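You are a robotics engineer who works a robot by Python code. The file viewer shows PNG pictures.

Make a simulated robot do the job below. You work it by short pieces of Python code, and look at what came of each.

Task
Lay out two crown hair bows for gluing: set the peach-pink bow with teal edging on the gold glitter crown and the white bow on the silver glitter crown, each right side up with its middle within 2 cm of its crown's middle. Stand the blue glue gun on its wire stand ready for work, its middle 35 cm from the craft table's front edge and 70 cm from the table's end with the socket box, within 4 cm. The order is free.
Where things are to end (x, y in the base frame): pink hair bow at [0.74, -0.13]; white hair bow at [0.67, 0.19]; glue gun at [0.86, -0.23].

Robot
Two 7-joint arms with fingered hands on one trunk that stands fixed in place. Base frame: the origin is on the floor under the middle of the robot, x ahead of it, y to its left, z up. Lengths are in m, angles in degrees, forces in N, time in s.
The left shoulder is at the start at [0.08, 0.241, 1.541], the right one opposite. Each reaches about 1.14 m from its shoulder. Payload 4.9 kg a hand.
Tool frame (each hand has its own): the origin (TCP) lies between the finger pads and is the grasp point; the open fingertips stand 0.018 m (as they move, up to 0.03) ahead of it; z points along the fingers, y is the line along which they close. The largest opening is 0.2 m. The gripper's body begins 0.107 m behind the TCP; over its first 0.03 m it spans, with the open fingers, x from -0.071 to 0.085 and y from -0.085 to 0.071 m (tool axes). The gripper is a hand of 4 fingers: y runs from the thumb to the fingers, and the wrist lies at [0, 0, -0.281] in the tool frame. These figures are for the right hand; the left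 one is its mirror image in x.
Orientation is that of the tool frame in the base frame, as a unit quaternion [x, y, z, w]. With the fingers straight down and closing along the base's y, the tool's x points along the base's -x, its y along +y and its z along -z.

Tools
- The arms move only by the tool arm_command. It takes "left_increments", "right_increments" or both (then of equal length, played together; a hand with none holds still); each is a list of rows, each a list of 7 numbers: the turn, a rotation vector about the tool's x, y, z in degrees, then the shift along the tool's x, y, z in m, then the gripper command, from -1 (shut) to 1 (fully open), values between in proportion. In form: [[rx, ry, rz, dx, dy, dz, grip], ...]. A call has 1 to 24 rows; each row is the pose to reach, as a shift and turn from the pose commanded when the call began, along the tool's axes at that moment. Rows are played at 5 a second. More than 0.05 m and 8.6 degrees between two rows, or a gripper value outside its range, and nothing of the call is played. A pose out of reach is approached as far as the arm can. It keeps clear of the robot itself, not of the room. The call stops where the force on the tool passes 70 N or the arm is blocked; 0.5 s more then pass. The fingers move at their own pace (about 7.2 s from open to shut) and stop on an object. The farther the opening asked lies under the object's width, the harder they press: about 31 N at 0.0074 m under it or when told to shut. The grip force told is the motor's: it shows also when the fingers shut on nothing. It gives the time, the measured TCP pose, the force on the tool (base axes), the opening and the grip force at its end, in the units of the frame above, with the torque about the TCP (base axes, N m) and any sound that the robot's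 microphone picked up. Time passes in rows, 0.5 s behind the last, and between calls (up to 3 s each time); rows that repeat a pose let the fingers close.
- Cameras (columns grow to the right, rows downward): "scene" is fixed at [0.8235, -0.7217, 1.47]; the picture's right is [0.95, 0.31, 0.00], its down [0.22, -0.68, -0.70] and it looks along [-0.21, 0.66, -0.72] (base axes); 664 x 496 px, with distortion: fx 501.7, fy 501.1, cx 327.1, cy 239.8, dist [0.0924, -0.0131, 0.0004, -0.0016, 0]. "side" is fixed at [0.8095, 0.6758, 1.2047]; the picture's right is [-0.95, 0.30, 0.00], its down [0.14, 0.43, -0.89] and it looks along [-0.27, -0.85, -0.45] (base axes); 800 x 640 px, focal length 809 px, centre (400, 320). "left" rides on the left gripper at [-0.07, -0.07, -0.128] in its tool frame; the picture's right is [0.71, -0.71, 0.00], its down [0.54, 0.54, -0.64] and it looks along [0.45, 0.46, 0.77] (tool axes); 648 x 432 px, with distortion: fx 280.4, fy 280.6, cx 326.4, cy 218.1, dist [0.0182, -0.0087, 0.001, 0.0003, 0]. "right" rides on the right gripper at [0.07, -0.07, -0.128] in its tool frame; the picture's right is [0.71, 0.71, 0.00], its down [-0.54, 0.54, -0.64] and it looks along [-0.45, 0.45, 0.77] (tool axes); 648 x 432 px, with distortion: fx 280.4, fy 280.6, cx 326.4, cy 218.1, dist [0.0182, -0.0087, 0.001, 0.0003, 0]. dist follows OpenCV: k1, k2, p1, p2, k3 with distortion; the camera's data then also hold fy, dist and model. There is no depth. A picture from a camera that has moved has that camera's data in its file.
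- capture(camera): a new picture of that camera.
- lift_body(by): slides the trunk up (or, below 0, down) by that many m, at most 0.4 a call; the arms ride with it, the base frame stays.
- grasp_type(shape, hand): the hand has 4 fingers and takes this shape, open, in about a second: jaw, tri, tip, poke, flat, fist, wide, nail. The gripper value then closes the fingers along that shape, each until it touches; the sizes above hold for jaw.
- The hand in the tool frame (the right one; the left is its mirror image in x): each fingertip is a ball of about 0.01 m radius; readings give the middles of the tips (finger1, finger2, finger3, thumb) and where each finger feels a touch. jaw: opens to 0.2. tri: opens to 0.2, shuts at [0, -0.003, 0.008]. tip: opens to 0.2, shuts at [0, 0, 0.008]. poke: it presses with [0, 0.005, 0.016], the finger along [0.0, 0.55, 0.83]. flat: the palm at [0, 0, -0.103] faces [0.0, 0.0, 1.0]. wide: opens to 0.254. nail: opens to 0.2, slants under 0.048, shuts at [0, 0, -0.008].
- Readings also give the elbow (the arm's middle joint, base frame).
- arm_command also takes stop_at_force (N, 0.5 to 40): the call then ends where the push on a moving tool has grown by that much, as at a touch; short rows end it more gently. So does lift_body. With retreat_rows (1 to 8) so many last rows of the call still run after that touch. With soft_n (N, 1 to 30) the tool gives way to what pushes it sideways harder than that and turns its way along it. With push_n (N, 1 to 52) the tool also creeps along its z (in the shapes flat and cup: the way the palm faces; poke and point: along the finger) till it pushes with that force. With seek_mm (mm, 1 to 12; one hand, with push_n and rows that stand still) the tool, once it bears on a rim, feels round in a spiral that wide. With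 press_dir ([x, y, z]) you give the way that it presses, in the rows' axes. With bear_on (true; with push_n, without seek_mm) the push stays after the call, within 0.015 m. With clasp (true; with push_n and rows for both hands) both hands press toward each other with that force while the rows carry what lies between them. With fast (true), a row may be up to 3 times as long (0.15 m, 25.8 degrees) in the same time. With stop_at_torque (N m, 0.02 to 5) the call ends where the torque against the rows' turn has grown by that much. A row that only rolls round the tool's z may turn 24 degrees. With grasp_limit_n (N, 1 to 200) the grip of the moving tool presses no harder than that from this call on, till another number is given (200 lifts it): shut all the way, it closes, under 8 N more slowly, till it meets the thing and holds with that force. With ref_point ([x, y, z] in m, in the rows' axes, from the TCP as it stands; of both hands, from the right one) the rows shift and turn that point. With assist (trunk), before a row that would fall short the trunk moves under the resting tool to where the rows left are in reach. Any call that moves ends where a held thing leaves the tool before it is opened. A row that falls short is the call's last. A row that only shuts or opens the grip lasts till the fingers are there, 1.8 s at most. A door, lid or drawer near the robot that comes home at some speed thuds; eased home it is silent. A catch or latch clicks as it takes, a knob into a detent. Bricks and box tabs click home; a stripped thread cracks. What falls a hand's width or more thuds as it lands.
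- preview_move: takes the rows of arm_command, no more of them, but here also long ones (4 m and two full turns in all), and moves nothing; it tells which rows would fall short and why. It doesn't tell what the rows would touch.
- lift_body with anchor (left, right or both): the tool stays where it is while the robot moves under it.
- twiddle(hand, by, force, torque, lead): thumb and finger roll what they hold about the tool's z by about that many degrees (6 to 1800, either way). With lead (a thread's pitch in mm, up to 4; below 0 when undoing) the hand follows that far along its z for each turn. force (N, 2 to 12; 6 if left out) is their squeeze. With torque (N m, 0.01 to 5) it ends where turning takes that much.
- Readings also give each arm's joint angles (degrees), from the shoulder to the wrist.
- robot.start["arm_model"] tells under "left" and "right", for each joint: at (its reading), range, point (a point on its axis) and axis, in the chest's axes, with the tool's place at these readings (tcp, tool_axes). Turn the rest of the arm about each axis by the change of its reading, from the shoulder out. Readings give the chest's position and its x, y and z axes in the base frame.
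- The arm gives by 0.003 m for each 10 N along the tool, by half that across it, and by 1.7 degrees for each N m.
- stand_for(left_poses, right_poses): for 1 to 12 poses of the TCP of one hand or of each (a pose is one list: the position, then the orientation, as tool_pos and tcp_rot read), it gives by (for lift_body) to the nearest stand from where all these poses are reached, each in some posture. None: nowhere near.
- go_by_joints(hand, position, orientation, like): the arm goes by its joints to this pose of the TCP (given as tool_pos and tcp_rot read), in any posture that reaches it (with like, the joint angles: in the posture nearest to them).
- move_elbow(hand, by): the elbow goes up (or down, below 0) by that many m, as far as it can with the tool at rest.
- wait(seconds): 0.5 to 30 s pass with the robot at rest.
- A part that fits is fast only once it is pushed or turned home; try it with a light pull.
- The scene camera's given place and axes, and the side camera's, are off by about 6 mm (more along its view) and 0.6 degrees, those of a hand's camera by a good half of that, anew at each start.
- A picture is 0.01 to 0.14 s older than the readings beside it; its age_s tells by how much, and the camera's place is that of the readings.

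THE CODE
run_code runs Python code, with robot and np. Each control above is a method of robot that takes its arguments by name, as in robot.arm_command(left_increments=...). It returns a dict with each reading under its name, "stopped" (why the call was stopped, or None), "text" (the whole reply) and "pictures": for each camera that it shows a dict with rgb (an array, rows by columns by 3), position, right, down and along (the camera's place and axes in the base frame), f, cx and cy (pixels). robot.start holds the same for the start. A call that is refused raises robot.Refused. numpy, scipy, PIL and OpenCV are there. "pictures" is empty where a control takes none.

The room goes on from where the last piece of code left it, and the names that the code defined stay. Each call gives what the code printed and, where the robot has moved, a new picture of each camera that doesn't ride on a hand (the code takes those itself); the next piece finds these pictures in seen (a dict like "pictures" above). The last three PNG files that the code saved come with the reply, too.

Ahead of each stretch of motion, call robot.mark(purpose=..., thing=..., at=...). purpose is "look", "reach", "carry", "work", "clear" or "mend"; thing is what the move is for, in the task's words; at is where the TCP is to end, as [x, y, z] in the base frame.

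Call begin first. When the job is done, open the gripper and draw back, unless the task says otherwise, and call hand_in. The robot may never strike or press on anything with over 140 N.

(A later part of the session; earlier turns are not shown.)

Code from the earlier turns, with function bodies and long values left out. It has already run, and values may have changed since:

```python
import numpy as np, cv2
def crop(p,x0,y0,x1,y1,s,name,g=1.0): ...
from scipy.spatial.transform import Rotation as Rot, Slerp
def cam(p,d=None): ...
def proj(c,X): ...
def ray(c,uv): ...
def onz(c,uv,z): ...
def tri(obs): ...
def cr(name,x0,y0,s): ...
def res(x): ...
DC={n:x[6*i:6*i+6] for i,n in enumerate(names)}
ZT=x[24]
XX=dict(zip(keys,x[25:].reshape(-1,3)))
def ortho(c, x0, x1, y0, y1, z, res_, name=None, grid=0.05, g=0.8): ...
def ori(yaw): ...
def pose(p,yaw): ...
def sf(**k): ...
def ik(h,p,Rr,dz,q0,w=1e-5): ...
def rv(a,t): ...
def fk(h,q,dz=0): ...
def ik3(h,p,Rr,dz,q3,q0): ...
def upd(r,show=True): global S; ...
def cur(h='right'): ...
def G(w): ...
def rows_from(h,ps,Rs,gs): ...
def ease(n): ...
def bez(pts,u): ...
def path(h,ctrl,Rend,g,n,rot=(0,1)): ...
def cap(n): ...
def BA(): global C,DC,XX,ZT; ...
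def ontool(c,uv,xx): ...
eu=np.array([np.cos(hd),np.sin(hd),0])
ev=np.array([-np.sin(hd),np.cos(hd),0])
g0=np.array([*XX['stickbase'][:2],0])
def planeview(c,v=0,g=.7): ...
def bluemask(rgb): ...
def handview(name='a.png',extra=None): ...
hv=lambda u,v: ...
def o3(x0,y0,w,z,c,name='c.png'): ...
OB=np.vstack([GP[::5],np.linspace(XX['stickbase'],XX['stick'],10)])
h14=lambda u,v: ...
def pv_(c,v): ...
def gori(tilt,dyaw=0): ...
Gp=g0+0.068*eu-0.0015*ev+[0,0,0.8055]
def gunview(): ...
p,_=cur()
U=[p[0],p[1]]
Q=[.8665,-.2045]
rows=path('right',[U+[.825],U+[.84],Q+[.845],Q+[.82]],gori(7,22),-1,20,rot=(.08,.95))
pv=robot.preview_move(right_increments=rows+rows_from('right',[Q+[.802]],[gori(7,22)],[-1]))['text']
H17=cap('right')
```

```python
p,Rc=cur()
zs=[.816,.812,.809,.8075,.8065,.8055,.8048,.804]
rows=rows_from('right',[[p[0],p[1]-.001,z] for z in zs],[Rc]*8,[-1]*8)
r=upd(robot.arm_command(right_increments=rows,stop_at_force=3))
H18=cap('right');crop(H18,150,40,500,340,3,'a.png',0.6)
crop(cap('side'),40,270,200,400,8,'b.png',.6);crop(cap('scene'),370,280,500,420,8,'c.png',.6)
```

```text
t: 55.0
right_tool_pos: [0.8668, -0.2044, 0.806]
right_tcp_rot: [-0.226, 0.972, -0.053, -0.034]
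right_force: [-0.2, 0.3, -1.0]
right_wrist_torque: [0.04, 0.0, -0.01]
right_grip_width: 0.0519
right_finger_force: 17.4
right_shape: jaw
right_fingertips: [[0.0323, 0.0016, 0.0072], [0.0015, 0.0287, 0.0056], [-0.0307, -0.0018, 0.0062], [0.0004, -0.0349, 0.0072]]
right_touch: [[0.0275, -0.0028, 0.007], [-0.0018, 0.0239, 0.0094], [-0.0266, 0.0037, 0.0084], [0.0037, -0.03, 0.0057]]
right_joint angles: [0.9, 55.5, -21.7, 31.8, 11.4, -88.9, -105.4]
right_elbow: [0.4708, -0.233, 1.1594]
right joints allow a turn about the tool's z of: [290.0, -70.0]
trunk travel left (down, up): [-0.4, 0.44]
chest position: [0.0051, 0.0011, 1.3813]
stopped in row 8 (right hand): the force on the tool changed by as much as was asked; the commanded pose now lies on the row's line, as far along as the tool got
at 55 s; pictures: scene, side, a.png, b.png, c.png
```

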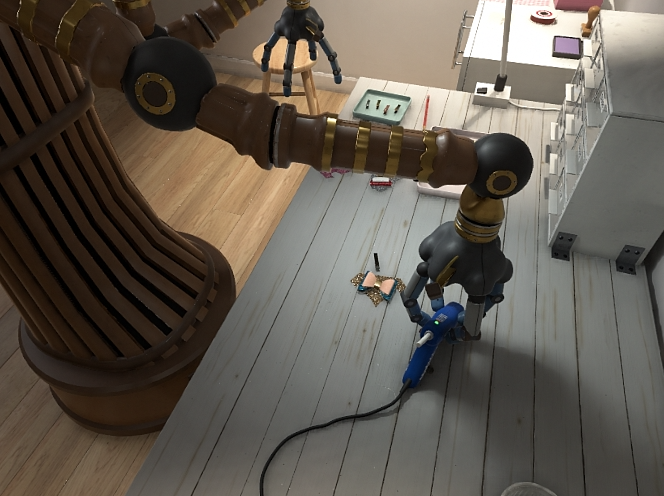

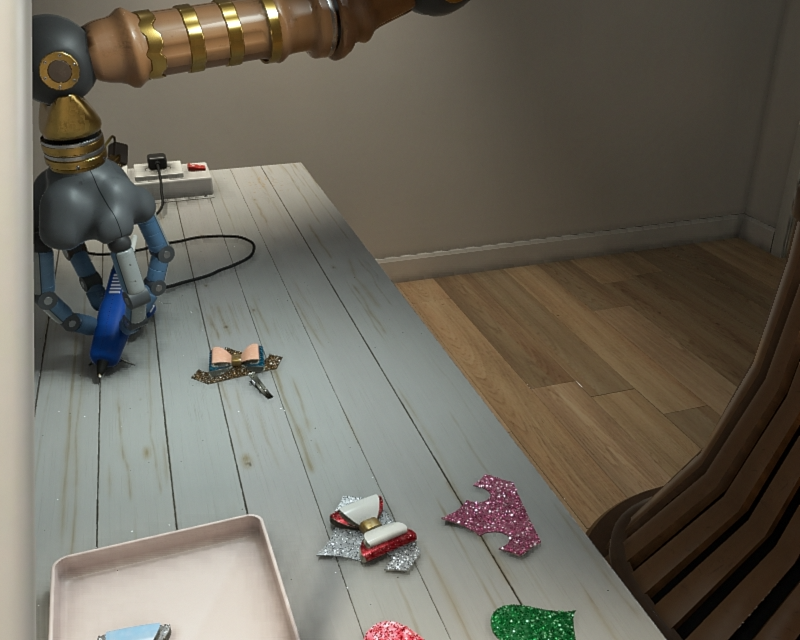

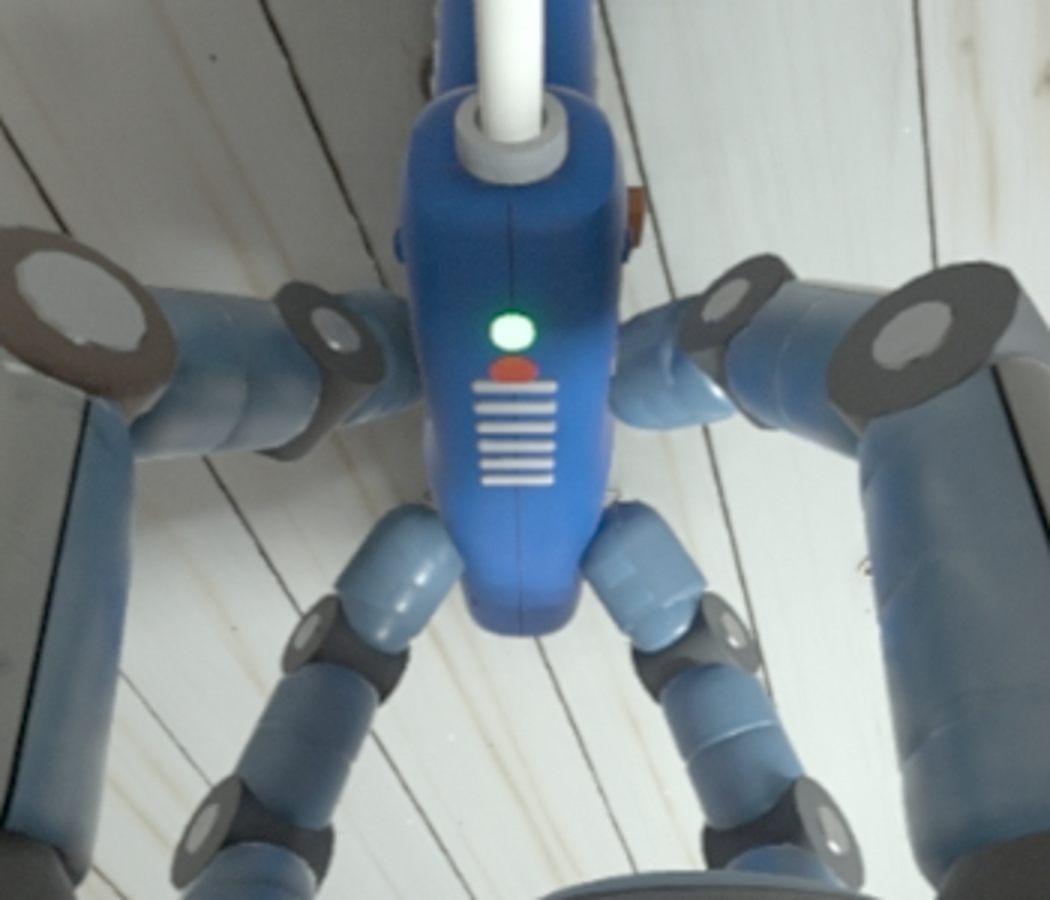

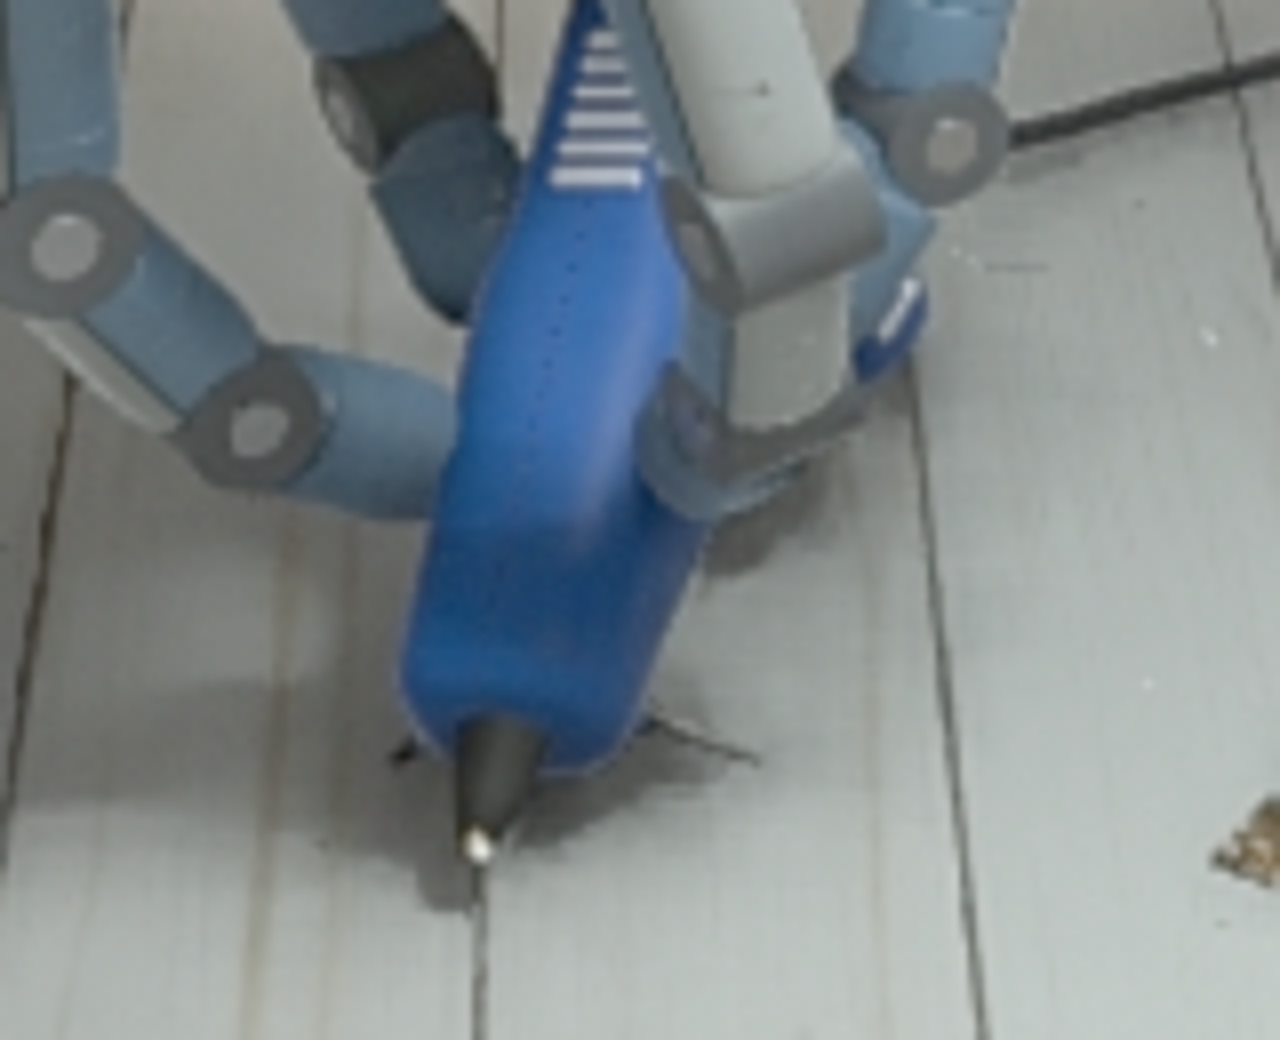

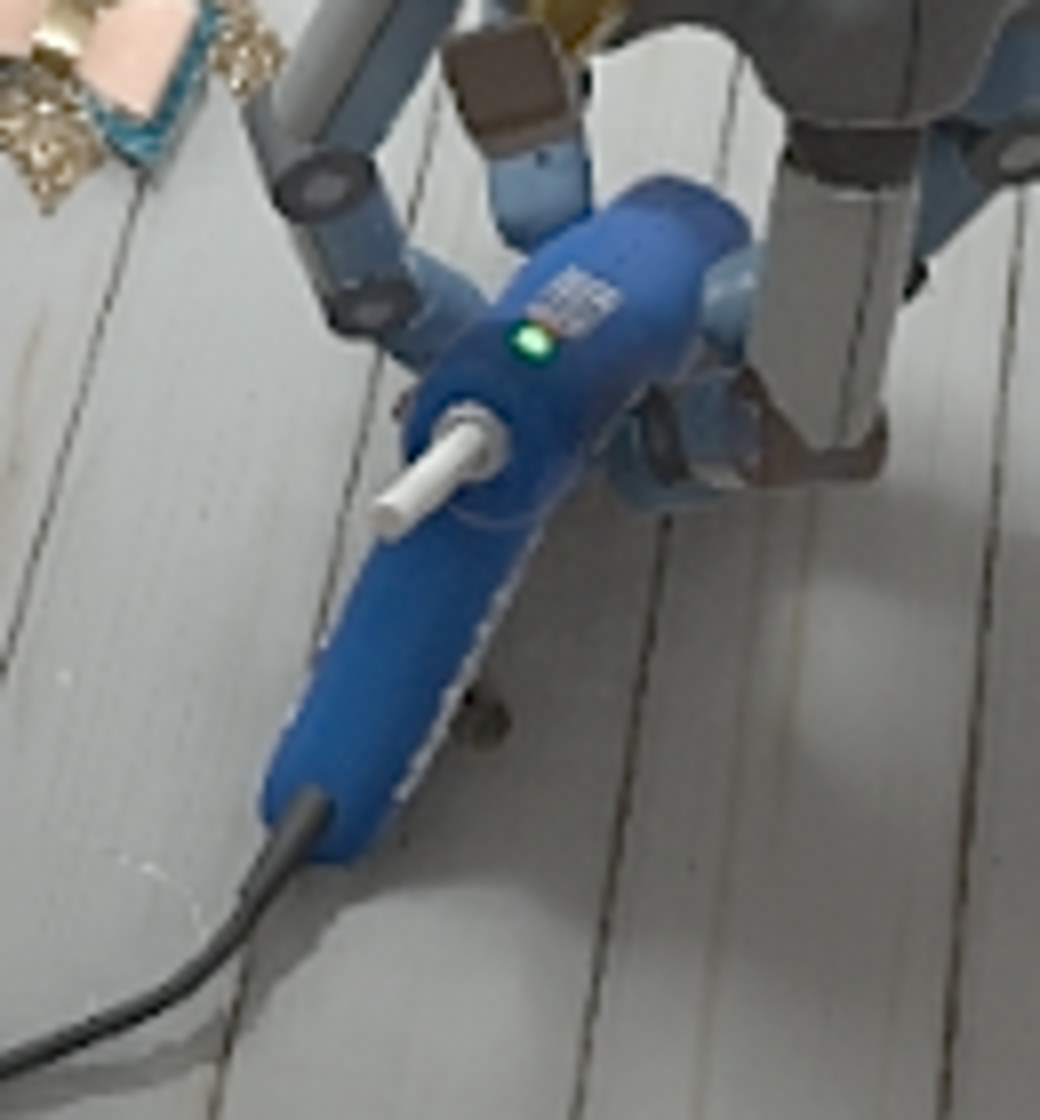

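```python
robot.mark(purpose='clear',thing='blue glue gun',at=[0.8668,-0.2044,0.806])
r=upd(robot.arm_command(right_increments=[[0,0,0,0,0,0,G(.115)]]))
H19=cap('right');crop(H19,150,40,500,340,3,'a.png',0.6)
crop(cap('side'),40,250,200,400,7,'b.png',.6)
```

```text
t: 56.5
right_tool_pos: [0.8664, -0.2042, 0.8059]
right_tcp_rot: [-0.225, 0.972, -0.055, -0.035]
right_force: [0.1, -0.3, -0.3]
right_mean force: [-0.05, -0.29, -0.02]
right_wrist_torque: [0.04, -0.03, 0.02]
right_grip_width: 0.1142
right_finger_force: 0.1
right_shape: jaw
right_fingertips: [[0.0676, -0.0002, 0.0086], [0.0003, 0.0661, 0.008], [-0.0675, 0.0004, 0.0084], [0.0001, -0.0668, 0.0077]]
right_joint angles: [1.0, 55.2, -21.7, 32.2, 11.3, -89.1, -105.4]
right_elbow: [0.4685, -0.2304, 1.1577]
right joints allow a turn about the tool's z of: [290.0, -70.0]
trunk travel left (down, up): [-0.4, 0.44]
chest position: [0.0049, 0.0012, 1.3813]
at 57 s; pictures: scene, side, a.png, b.png
```

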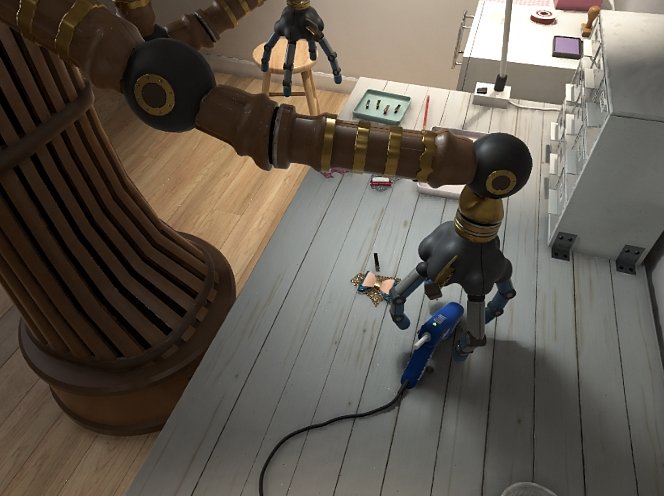

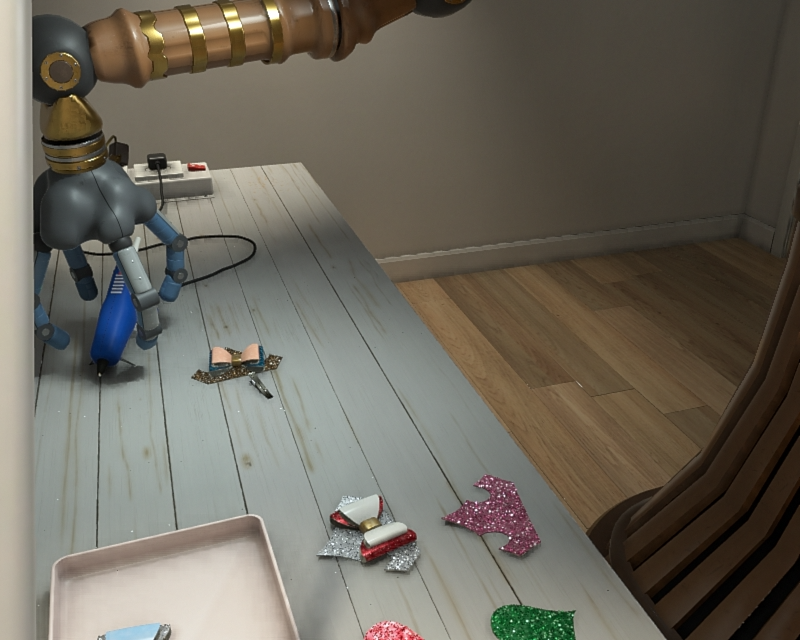

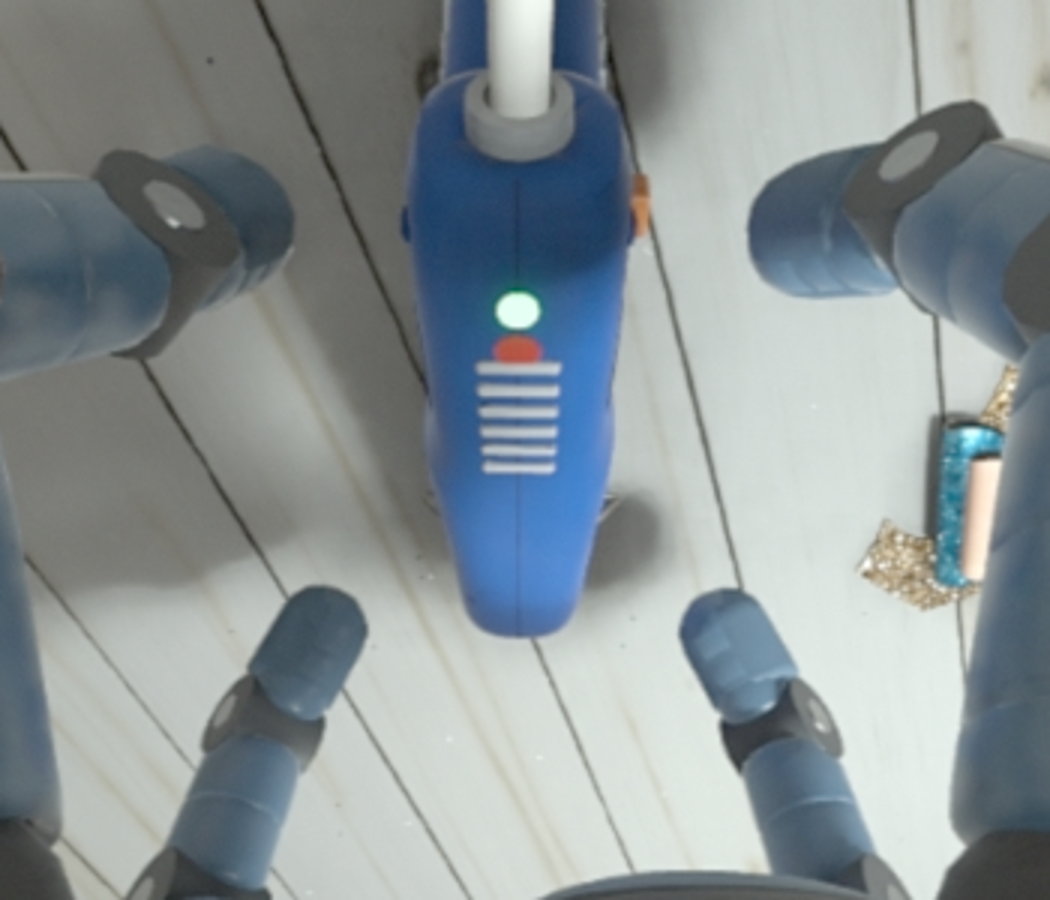

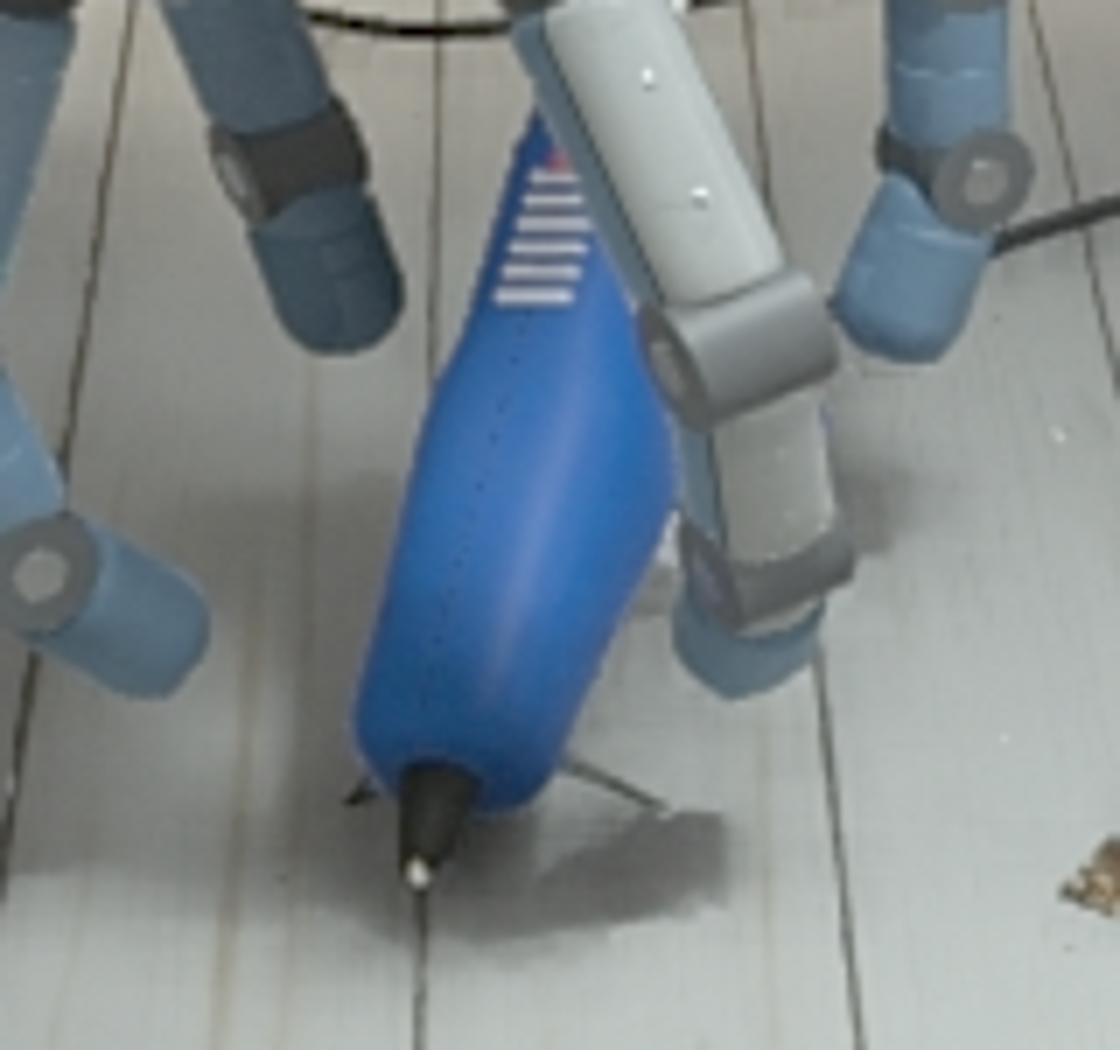

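```python
p,Rc=cur();U=[p[0],p[1]];E=[.66,-.33,.97]
Re=Rot.from_euler('y',-20,degrees=True)*ori(20)
rows=path('right',[U+[.88],U+[.94],U+[.98],E],Re,1,16,rot=(.1,1))
Rz=Rot.from_euler('z',22,degrees=True);OB2=Rz.apply(OB-[.7014,-.3495,0])+[p[0],p[1],0]
cl=[]
for rw in rows:
    pp=p+Rc.apply(rw[3:6]);RR=Rc*Rot.from_rotvec(rw[:3],degrees=True)
    tips=pp+RR.apply([[a*rr,b*rr,.012] for a,b in [(1,0),(-1,0),(0,1),(0,-1)] for rr in [.067,.11]])
    cl.append(min(np.linalg.norm(OB2-t,axis=1).min() for t in tips)-.01)
print(np.round(cl,3))
pv=robot.preview_move(right_increments=rows)['text'];print(pv)
if pv.startswith('every row') and min(cl)>.012:
    robot.mark(purpose='clear',thing='blue glue gun',at=E)
    r=upd(robot.arm_command(right_increments=rows))
Fs,Fd=cap('scene'),cap('side')
crop(Fs,340,255,490,405,8,'a.png',.7);crop(Fd,70,220,300,410,6,'b.png',.7);crop(Fs,305,80,505,215,6,'c.png',.9)
```

```text
[0.013 0.015 0.021 0.032 0.049 0.071 0.086 0.09  0.098 0.111 0.12  0.125 0.132 0.137 0.142 0.146]
every row is in reach
right fingertips at the last pose, as now bent (base frame): [[0.604, -0.354, 0.939], [0.641, -0.269, 0.954], [0.722, -0.308, 0.983], [0.684, -0.394, 0.969]]
t: 60.8
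right_tool_pos: [0.66, -0.3312, 0.969]
right_tcp_rot: [-0.174, 0.969, -0.029, 0.171]
right_force: [0.2, -1.0, 0.3]
right_wrist_torque: [0.01, 0.02, -0.02]
right_grip_width: 0.2
right_finger_force: 0.0
right_shape: jaw
right_fingertips: [[0.1099, 0.0001, 0.008], [0.0002, 0.1102, 0.0083], [-0.11, 0.0, 0.0093], [-0.0001, -0.11, 0.009]]
right_joint angles: [38.0, 19.7, -32.0, 118.6, 13.6, -114.6, -108.1]
right_elbow: [0.239, -0.3375, 0.9715]
right joints allow a turn about the tool's z of: [290.0, -150.0]
trunk travel left (down, up): [-0.4, 0.44]
chest position: [0.0039, 0.0003, 1.3819]
at 61 s; pictures: scene, side, a.png, b.png, c.png
```

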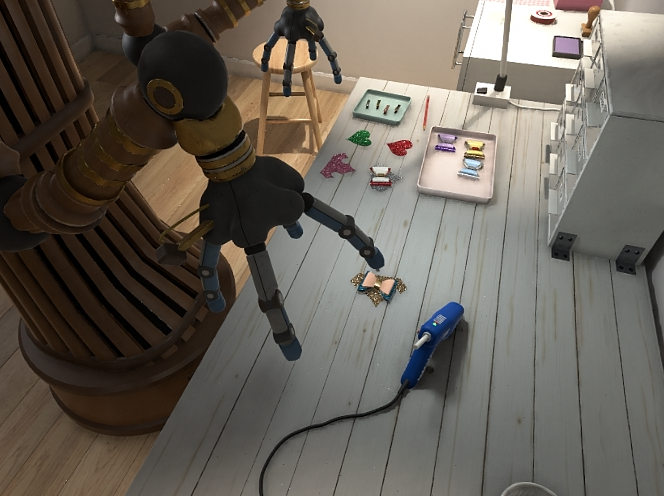

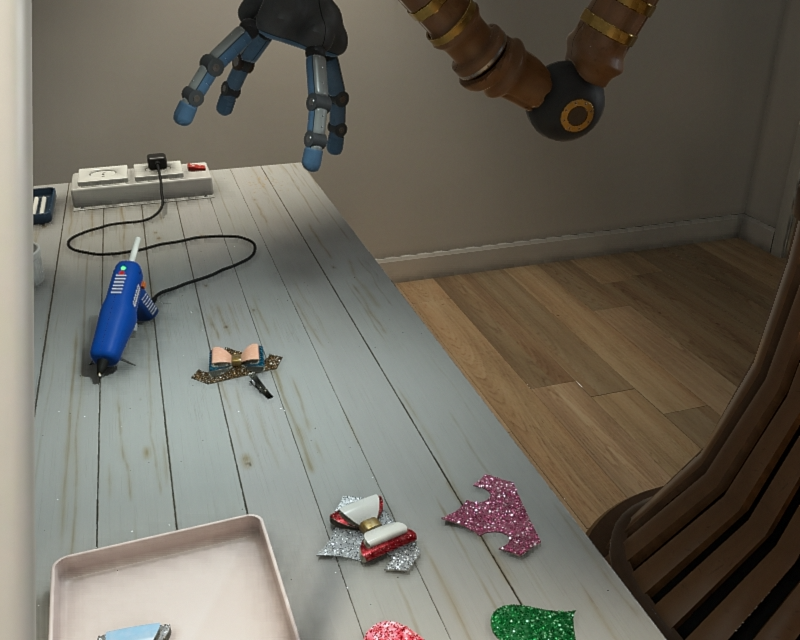

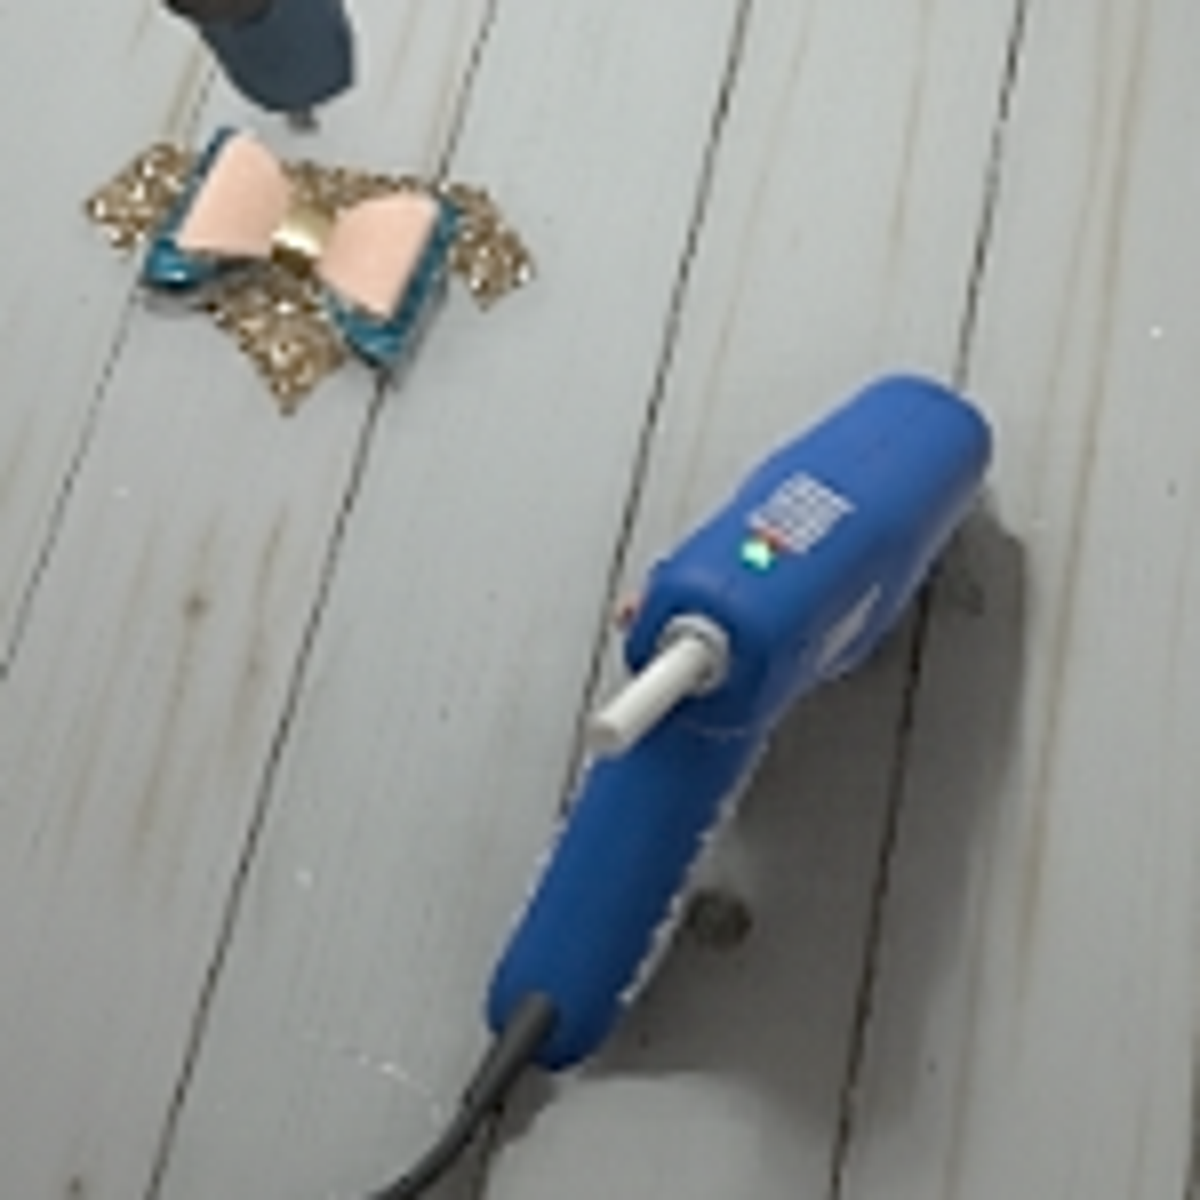

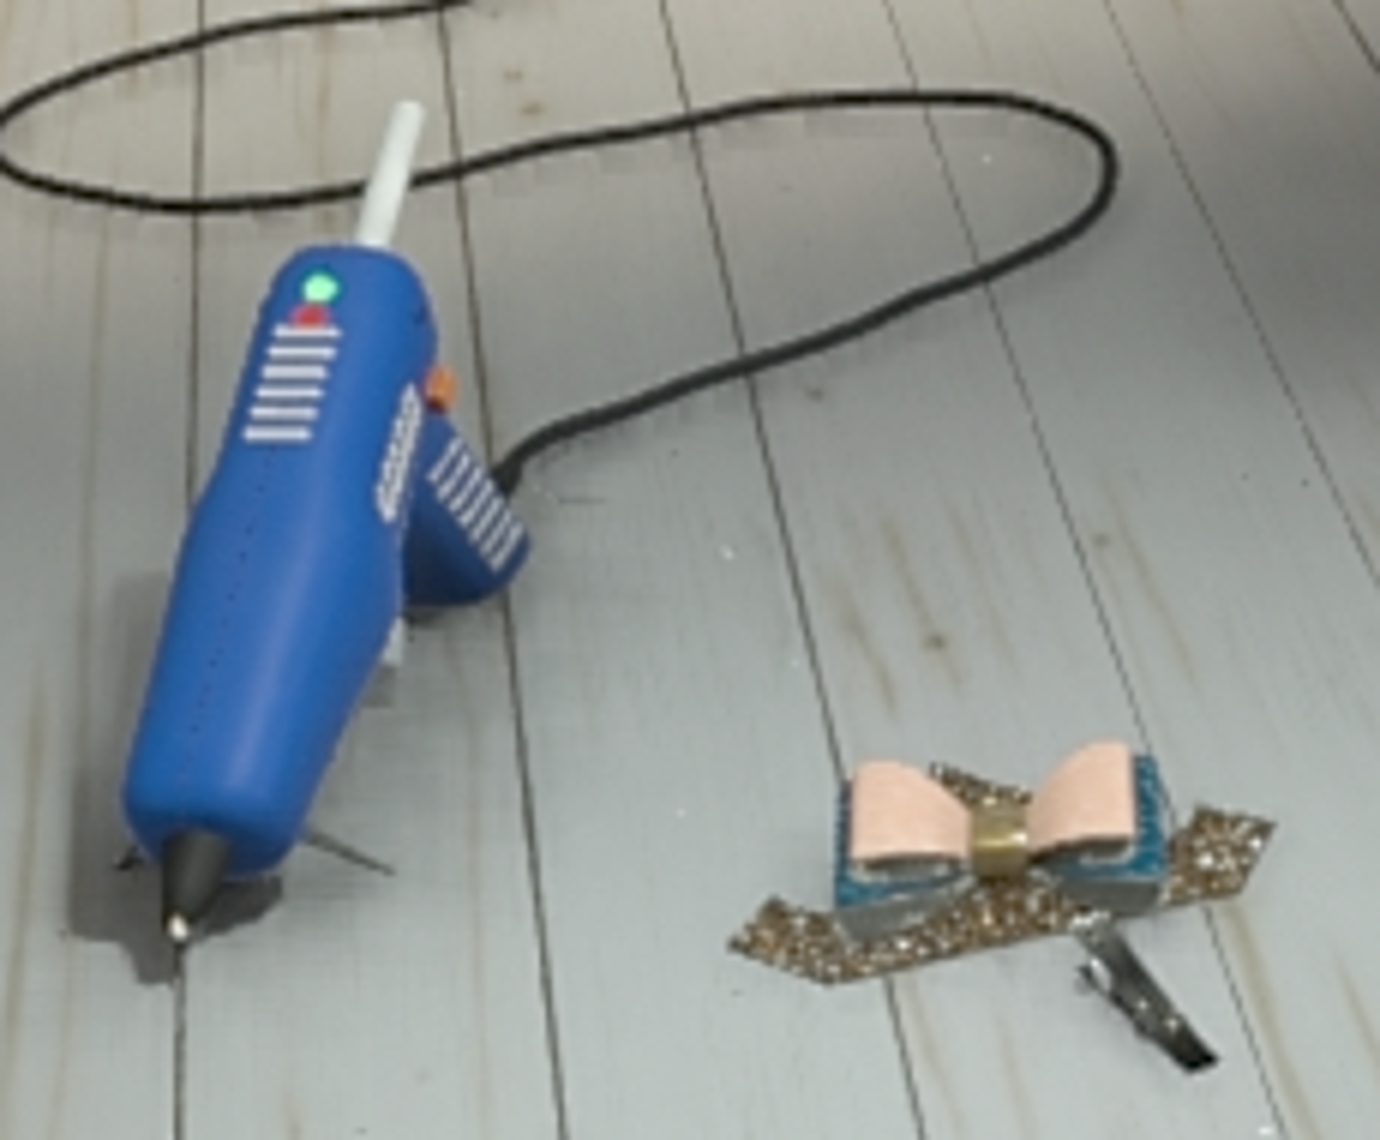

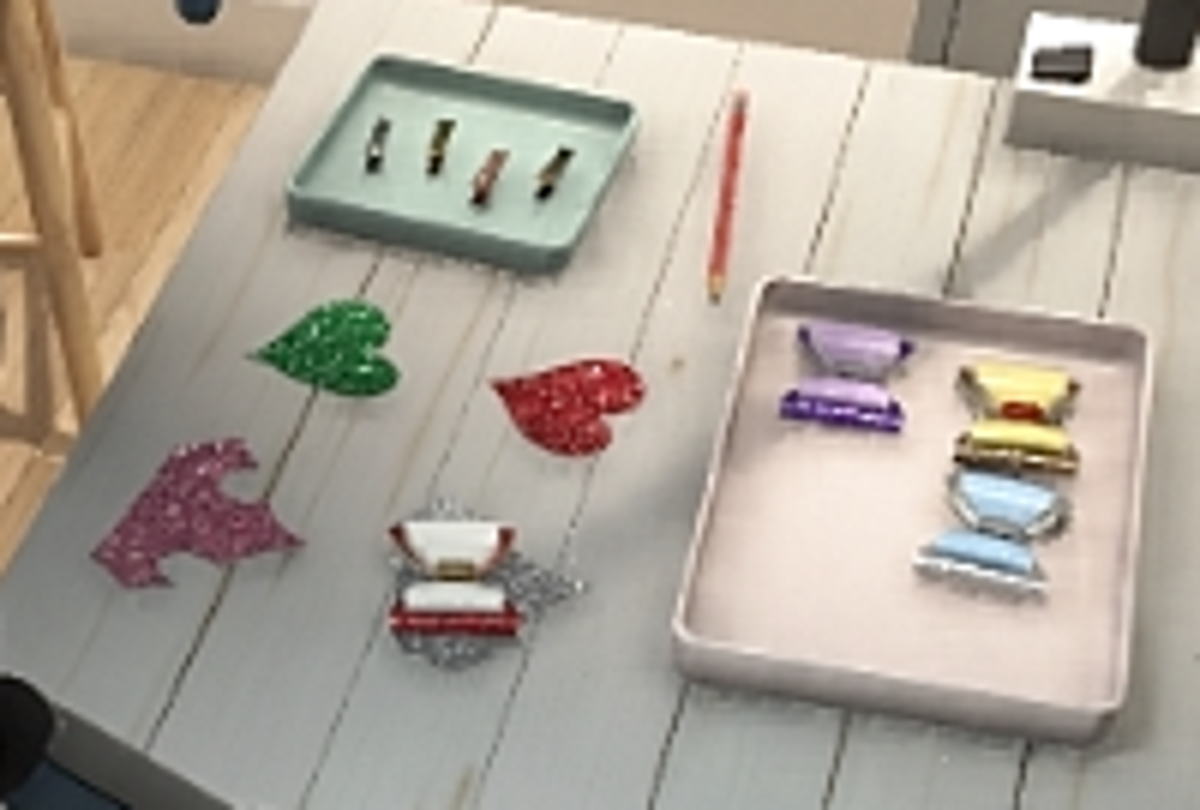

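```python
cs,cd=cam(Fs,DC['scene']),cam(Fd,DC['side'])
a_=cr('',340,255,8);b_=cr('',70,220,6);c_=cr('',305,80,6);e_=cr('',300,460,6)
T2=lambda s,d:tri([(cs,s[1]),(cd,d[1])])
pk=T2(a_(303,232),b_(999,822));wk=T2(c_(457,573),e_(428,380))
led=T2(a_(757,553),b_(320,288));stk=T2(a_(605,735),b_(408,108));noz=onz(cd,b_(178,928)[1],XX['nozzle'][2]);ce=onz(cs,a_(537,1008)[1],XX['cordexit'][2])
def mids(a,b,t):
    m=(XX[a]+XX[b])/2;d=XX[t]-m;return m+d*.34,m+d*.5
print('pink',pk,[np.linalg.norm((pk-m)[:2]).round(4) for m in mids('g_bmx','g_bpx','g_tip')])
print('white',wk,[np.linalg.norm((wk-m)[:2]).round(4) for m in mids('s_bmy','s_bpy','s_tip')])
mid=(noz+ce)/2;print('led',led,'stick',stk,'mid',mid)
fe=onz(cs,(232,305),ZT)[0];en=onz(cd,(250,166),ZT)[1];print(fe,en,mid[0]-fe,mid[1]-en)
```

```text
pink [ 0.7385 -0.134   0.7629] [np.float64(0.0035), np.float64(0.0087)]
white [0.6699 0.1783 0.762 ] [np.float64(0.0037), np.float64(0.0147)]
led [ 0.8478 -0.2468  0.8393] stick [ 0.8281 -0.3044  0.8534] mid [ 0.8552 -0.2224  0.7637]
0.5032135038179468 -0.943222237488475 0.35203222915564747 0.7208537536790075
at 61 s; pictures: none, as the robot has not moved
```

Request:
hand_in()

```text
Handed in.
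```

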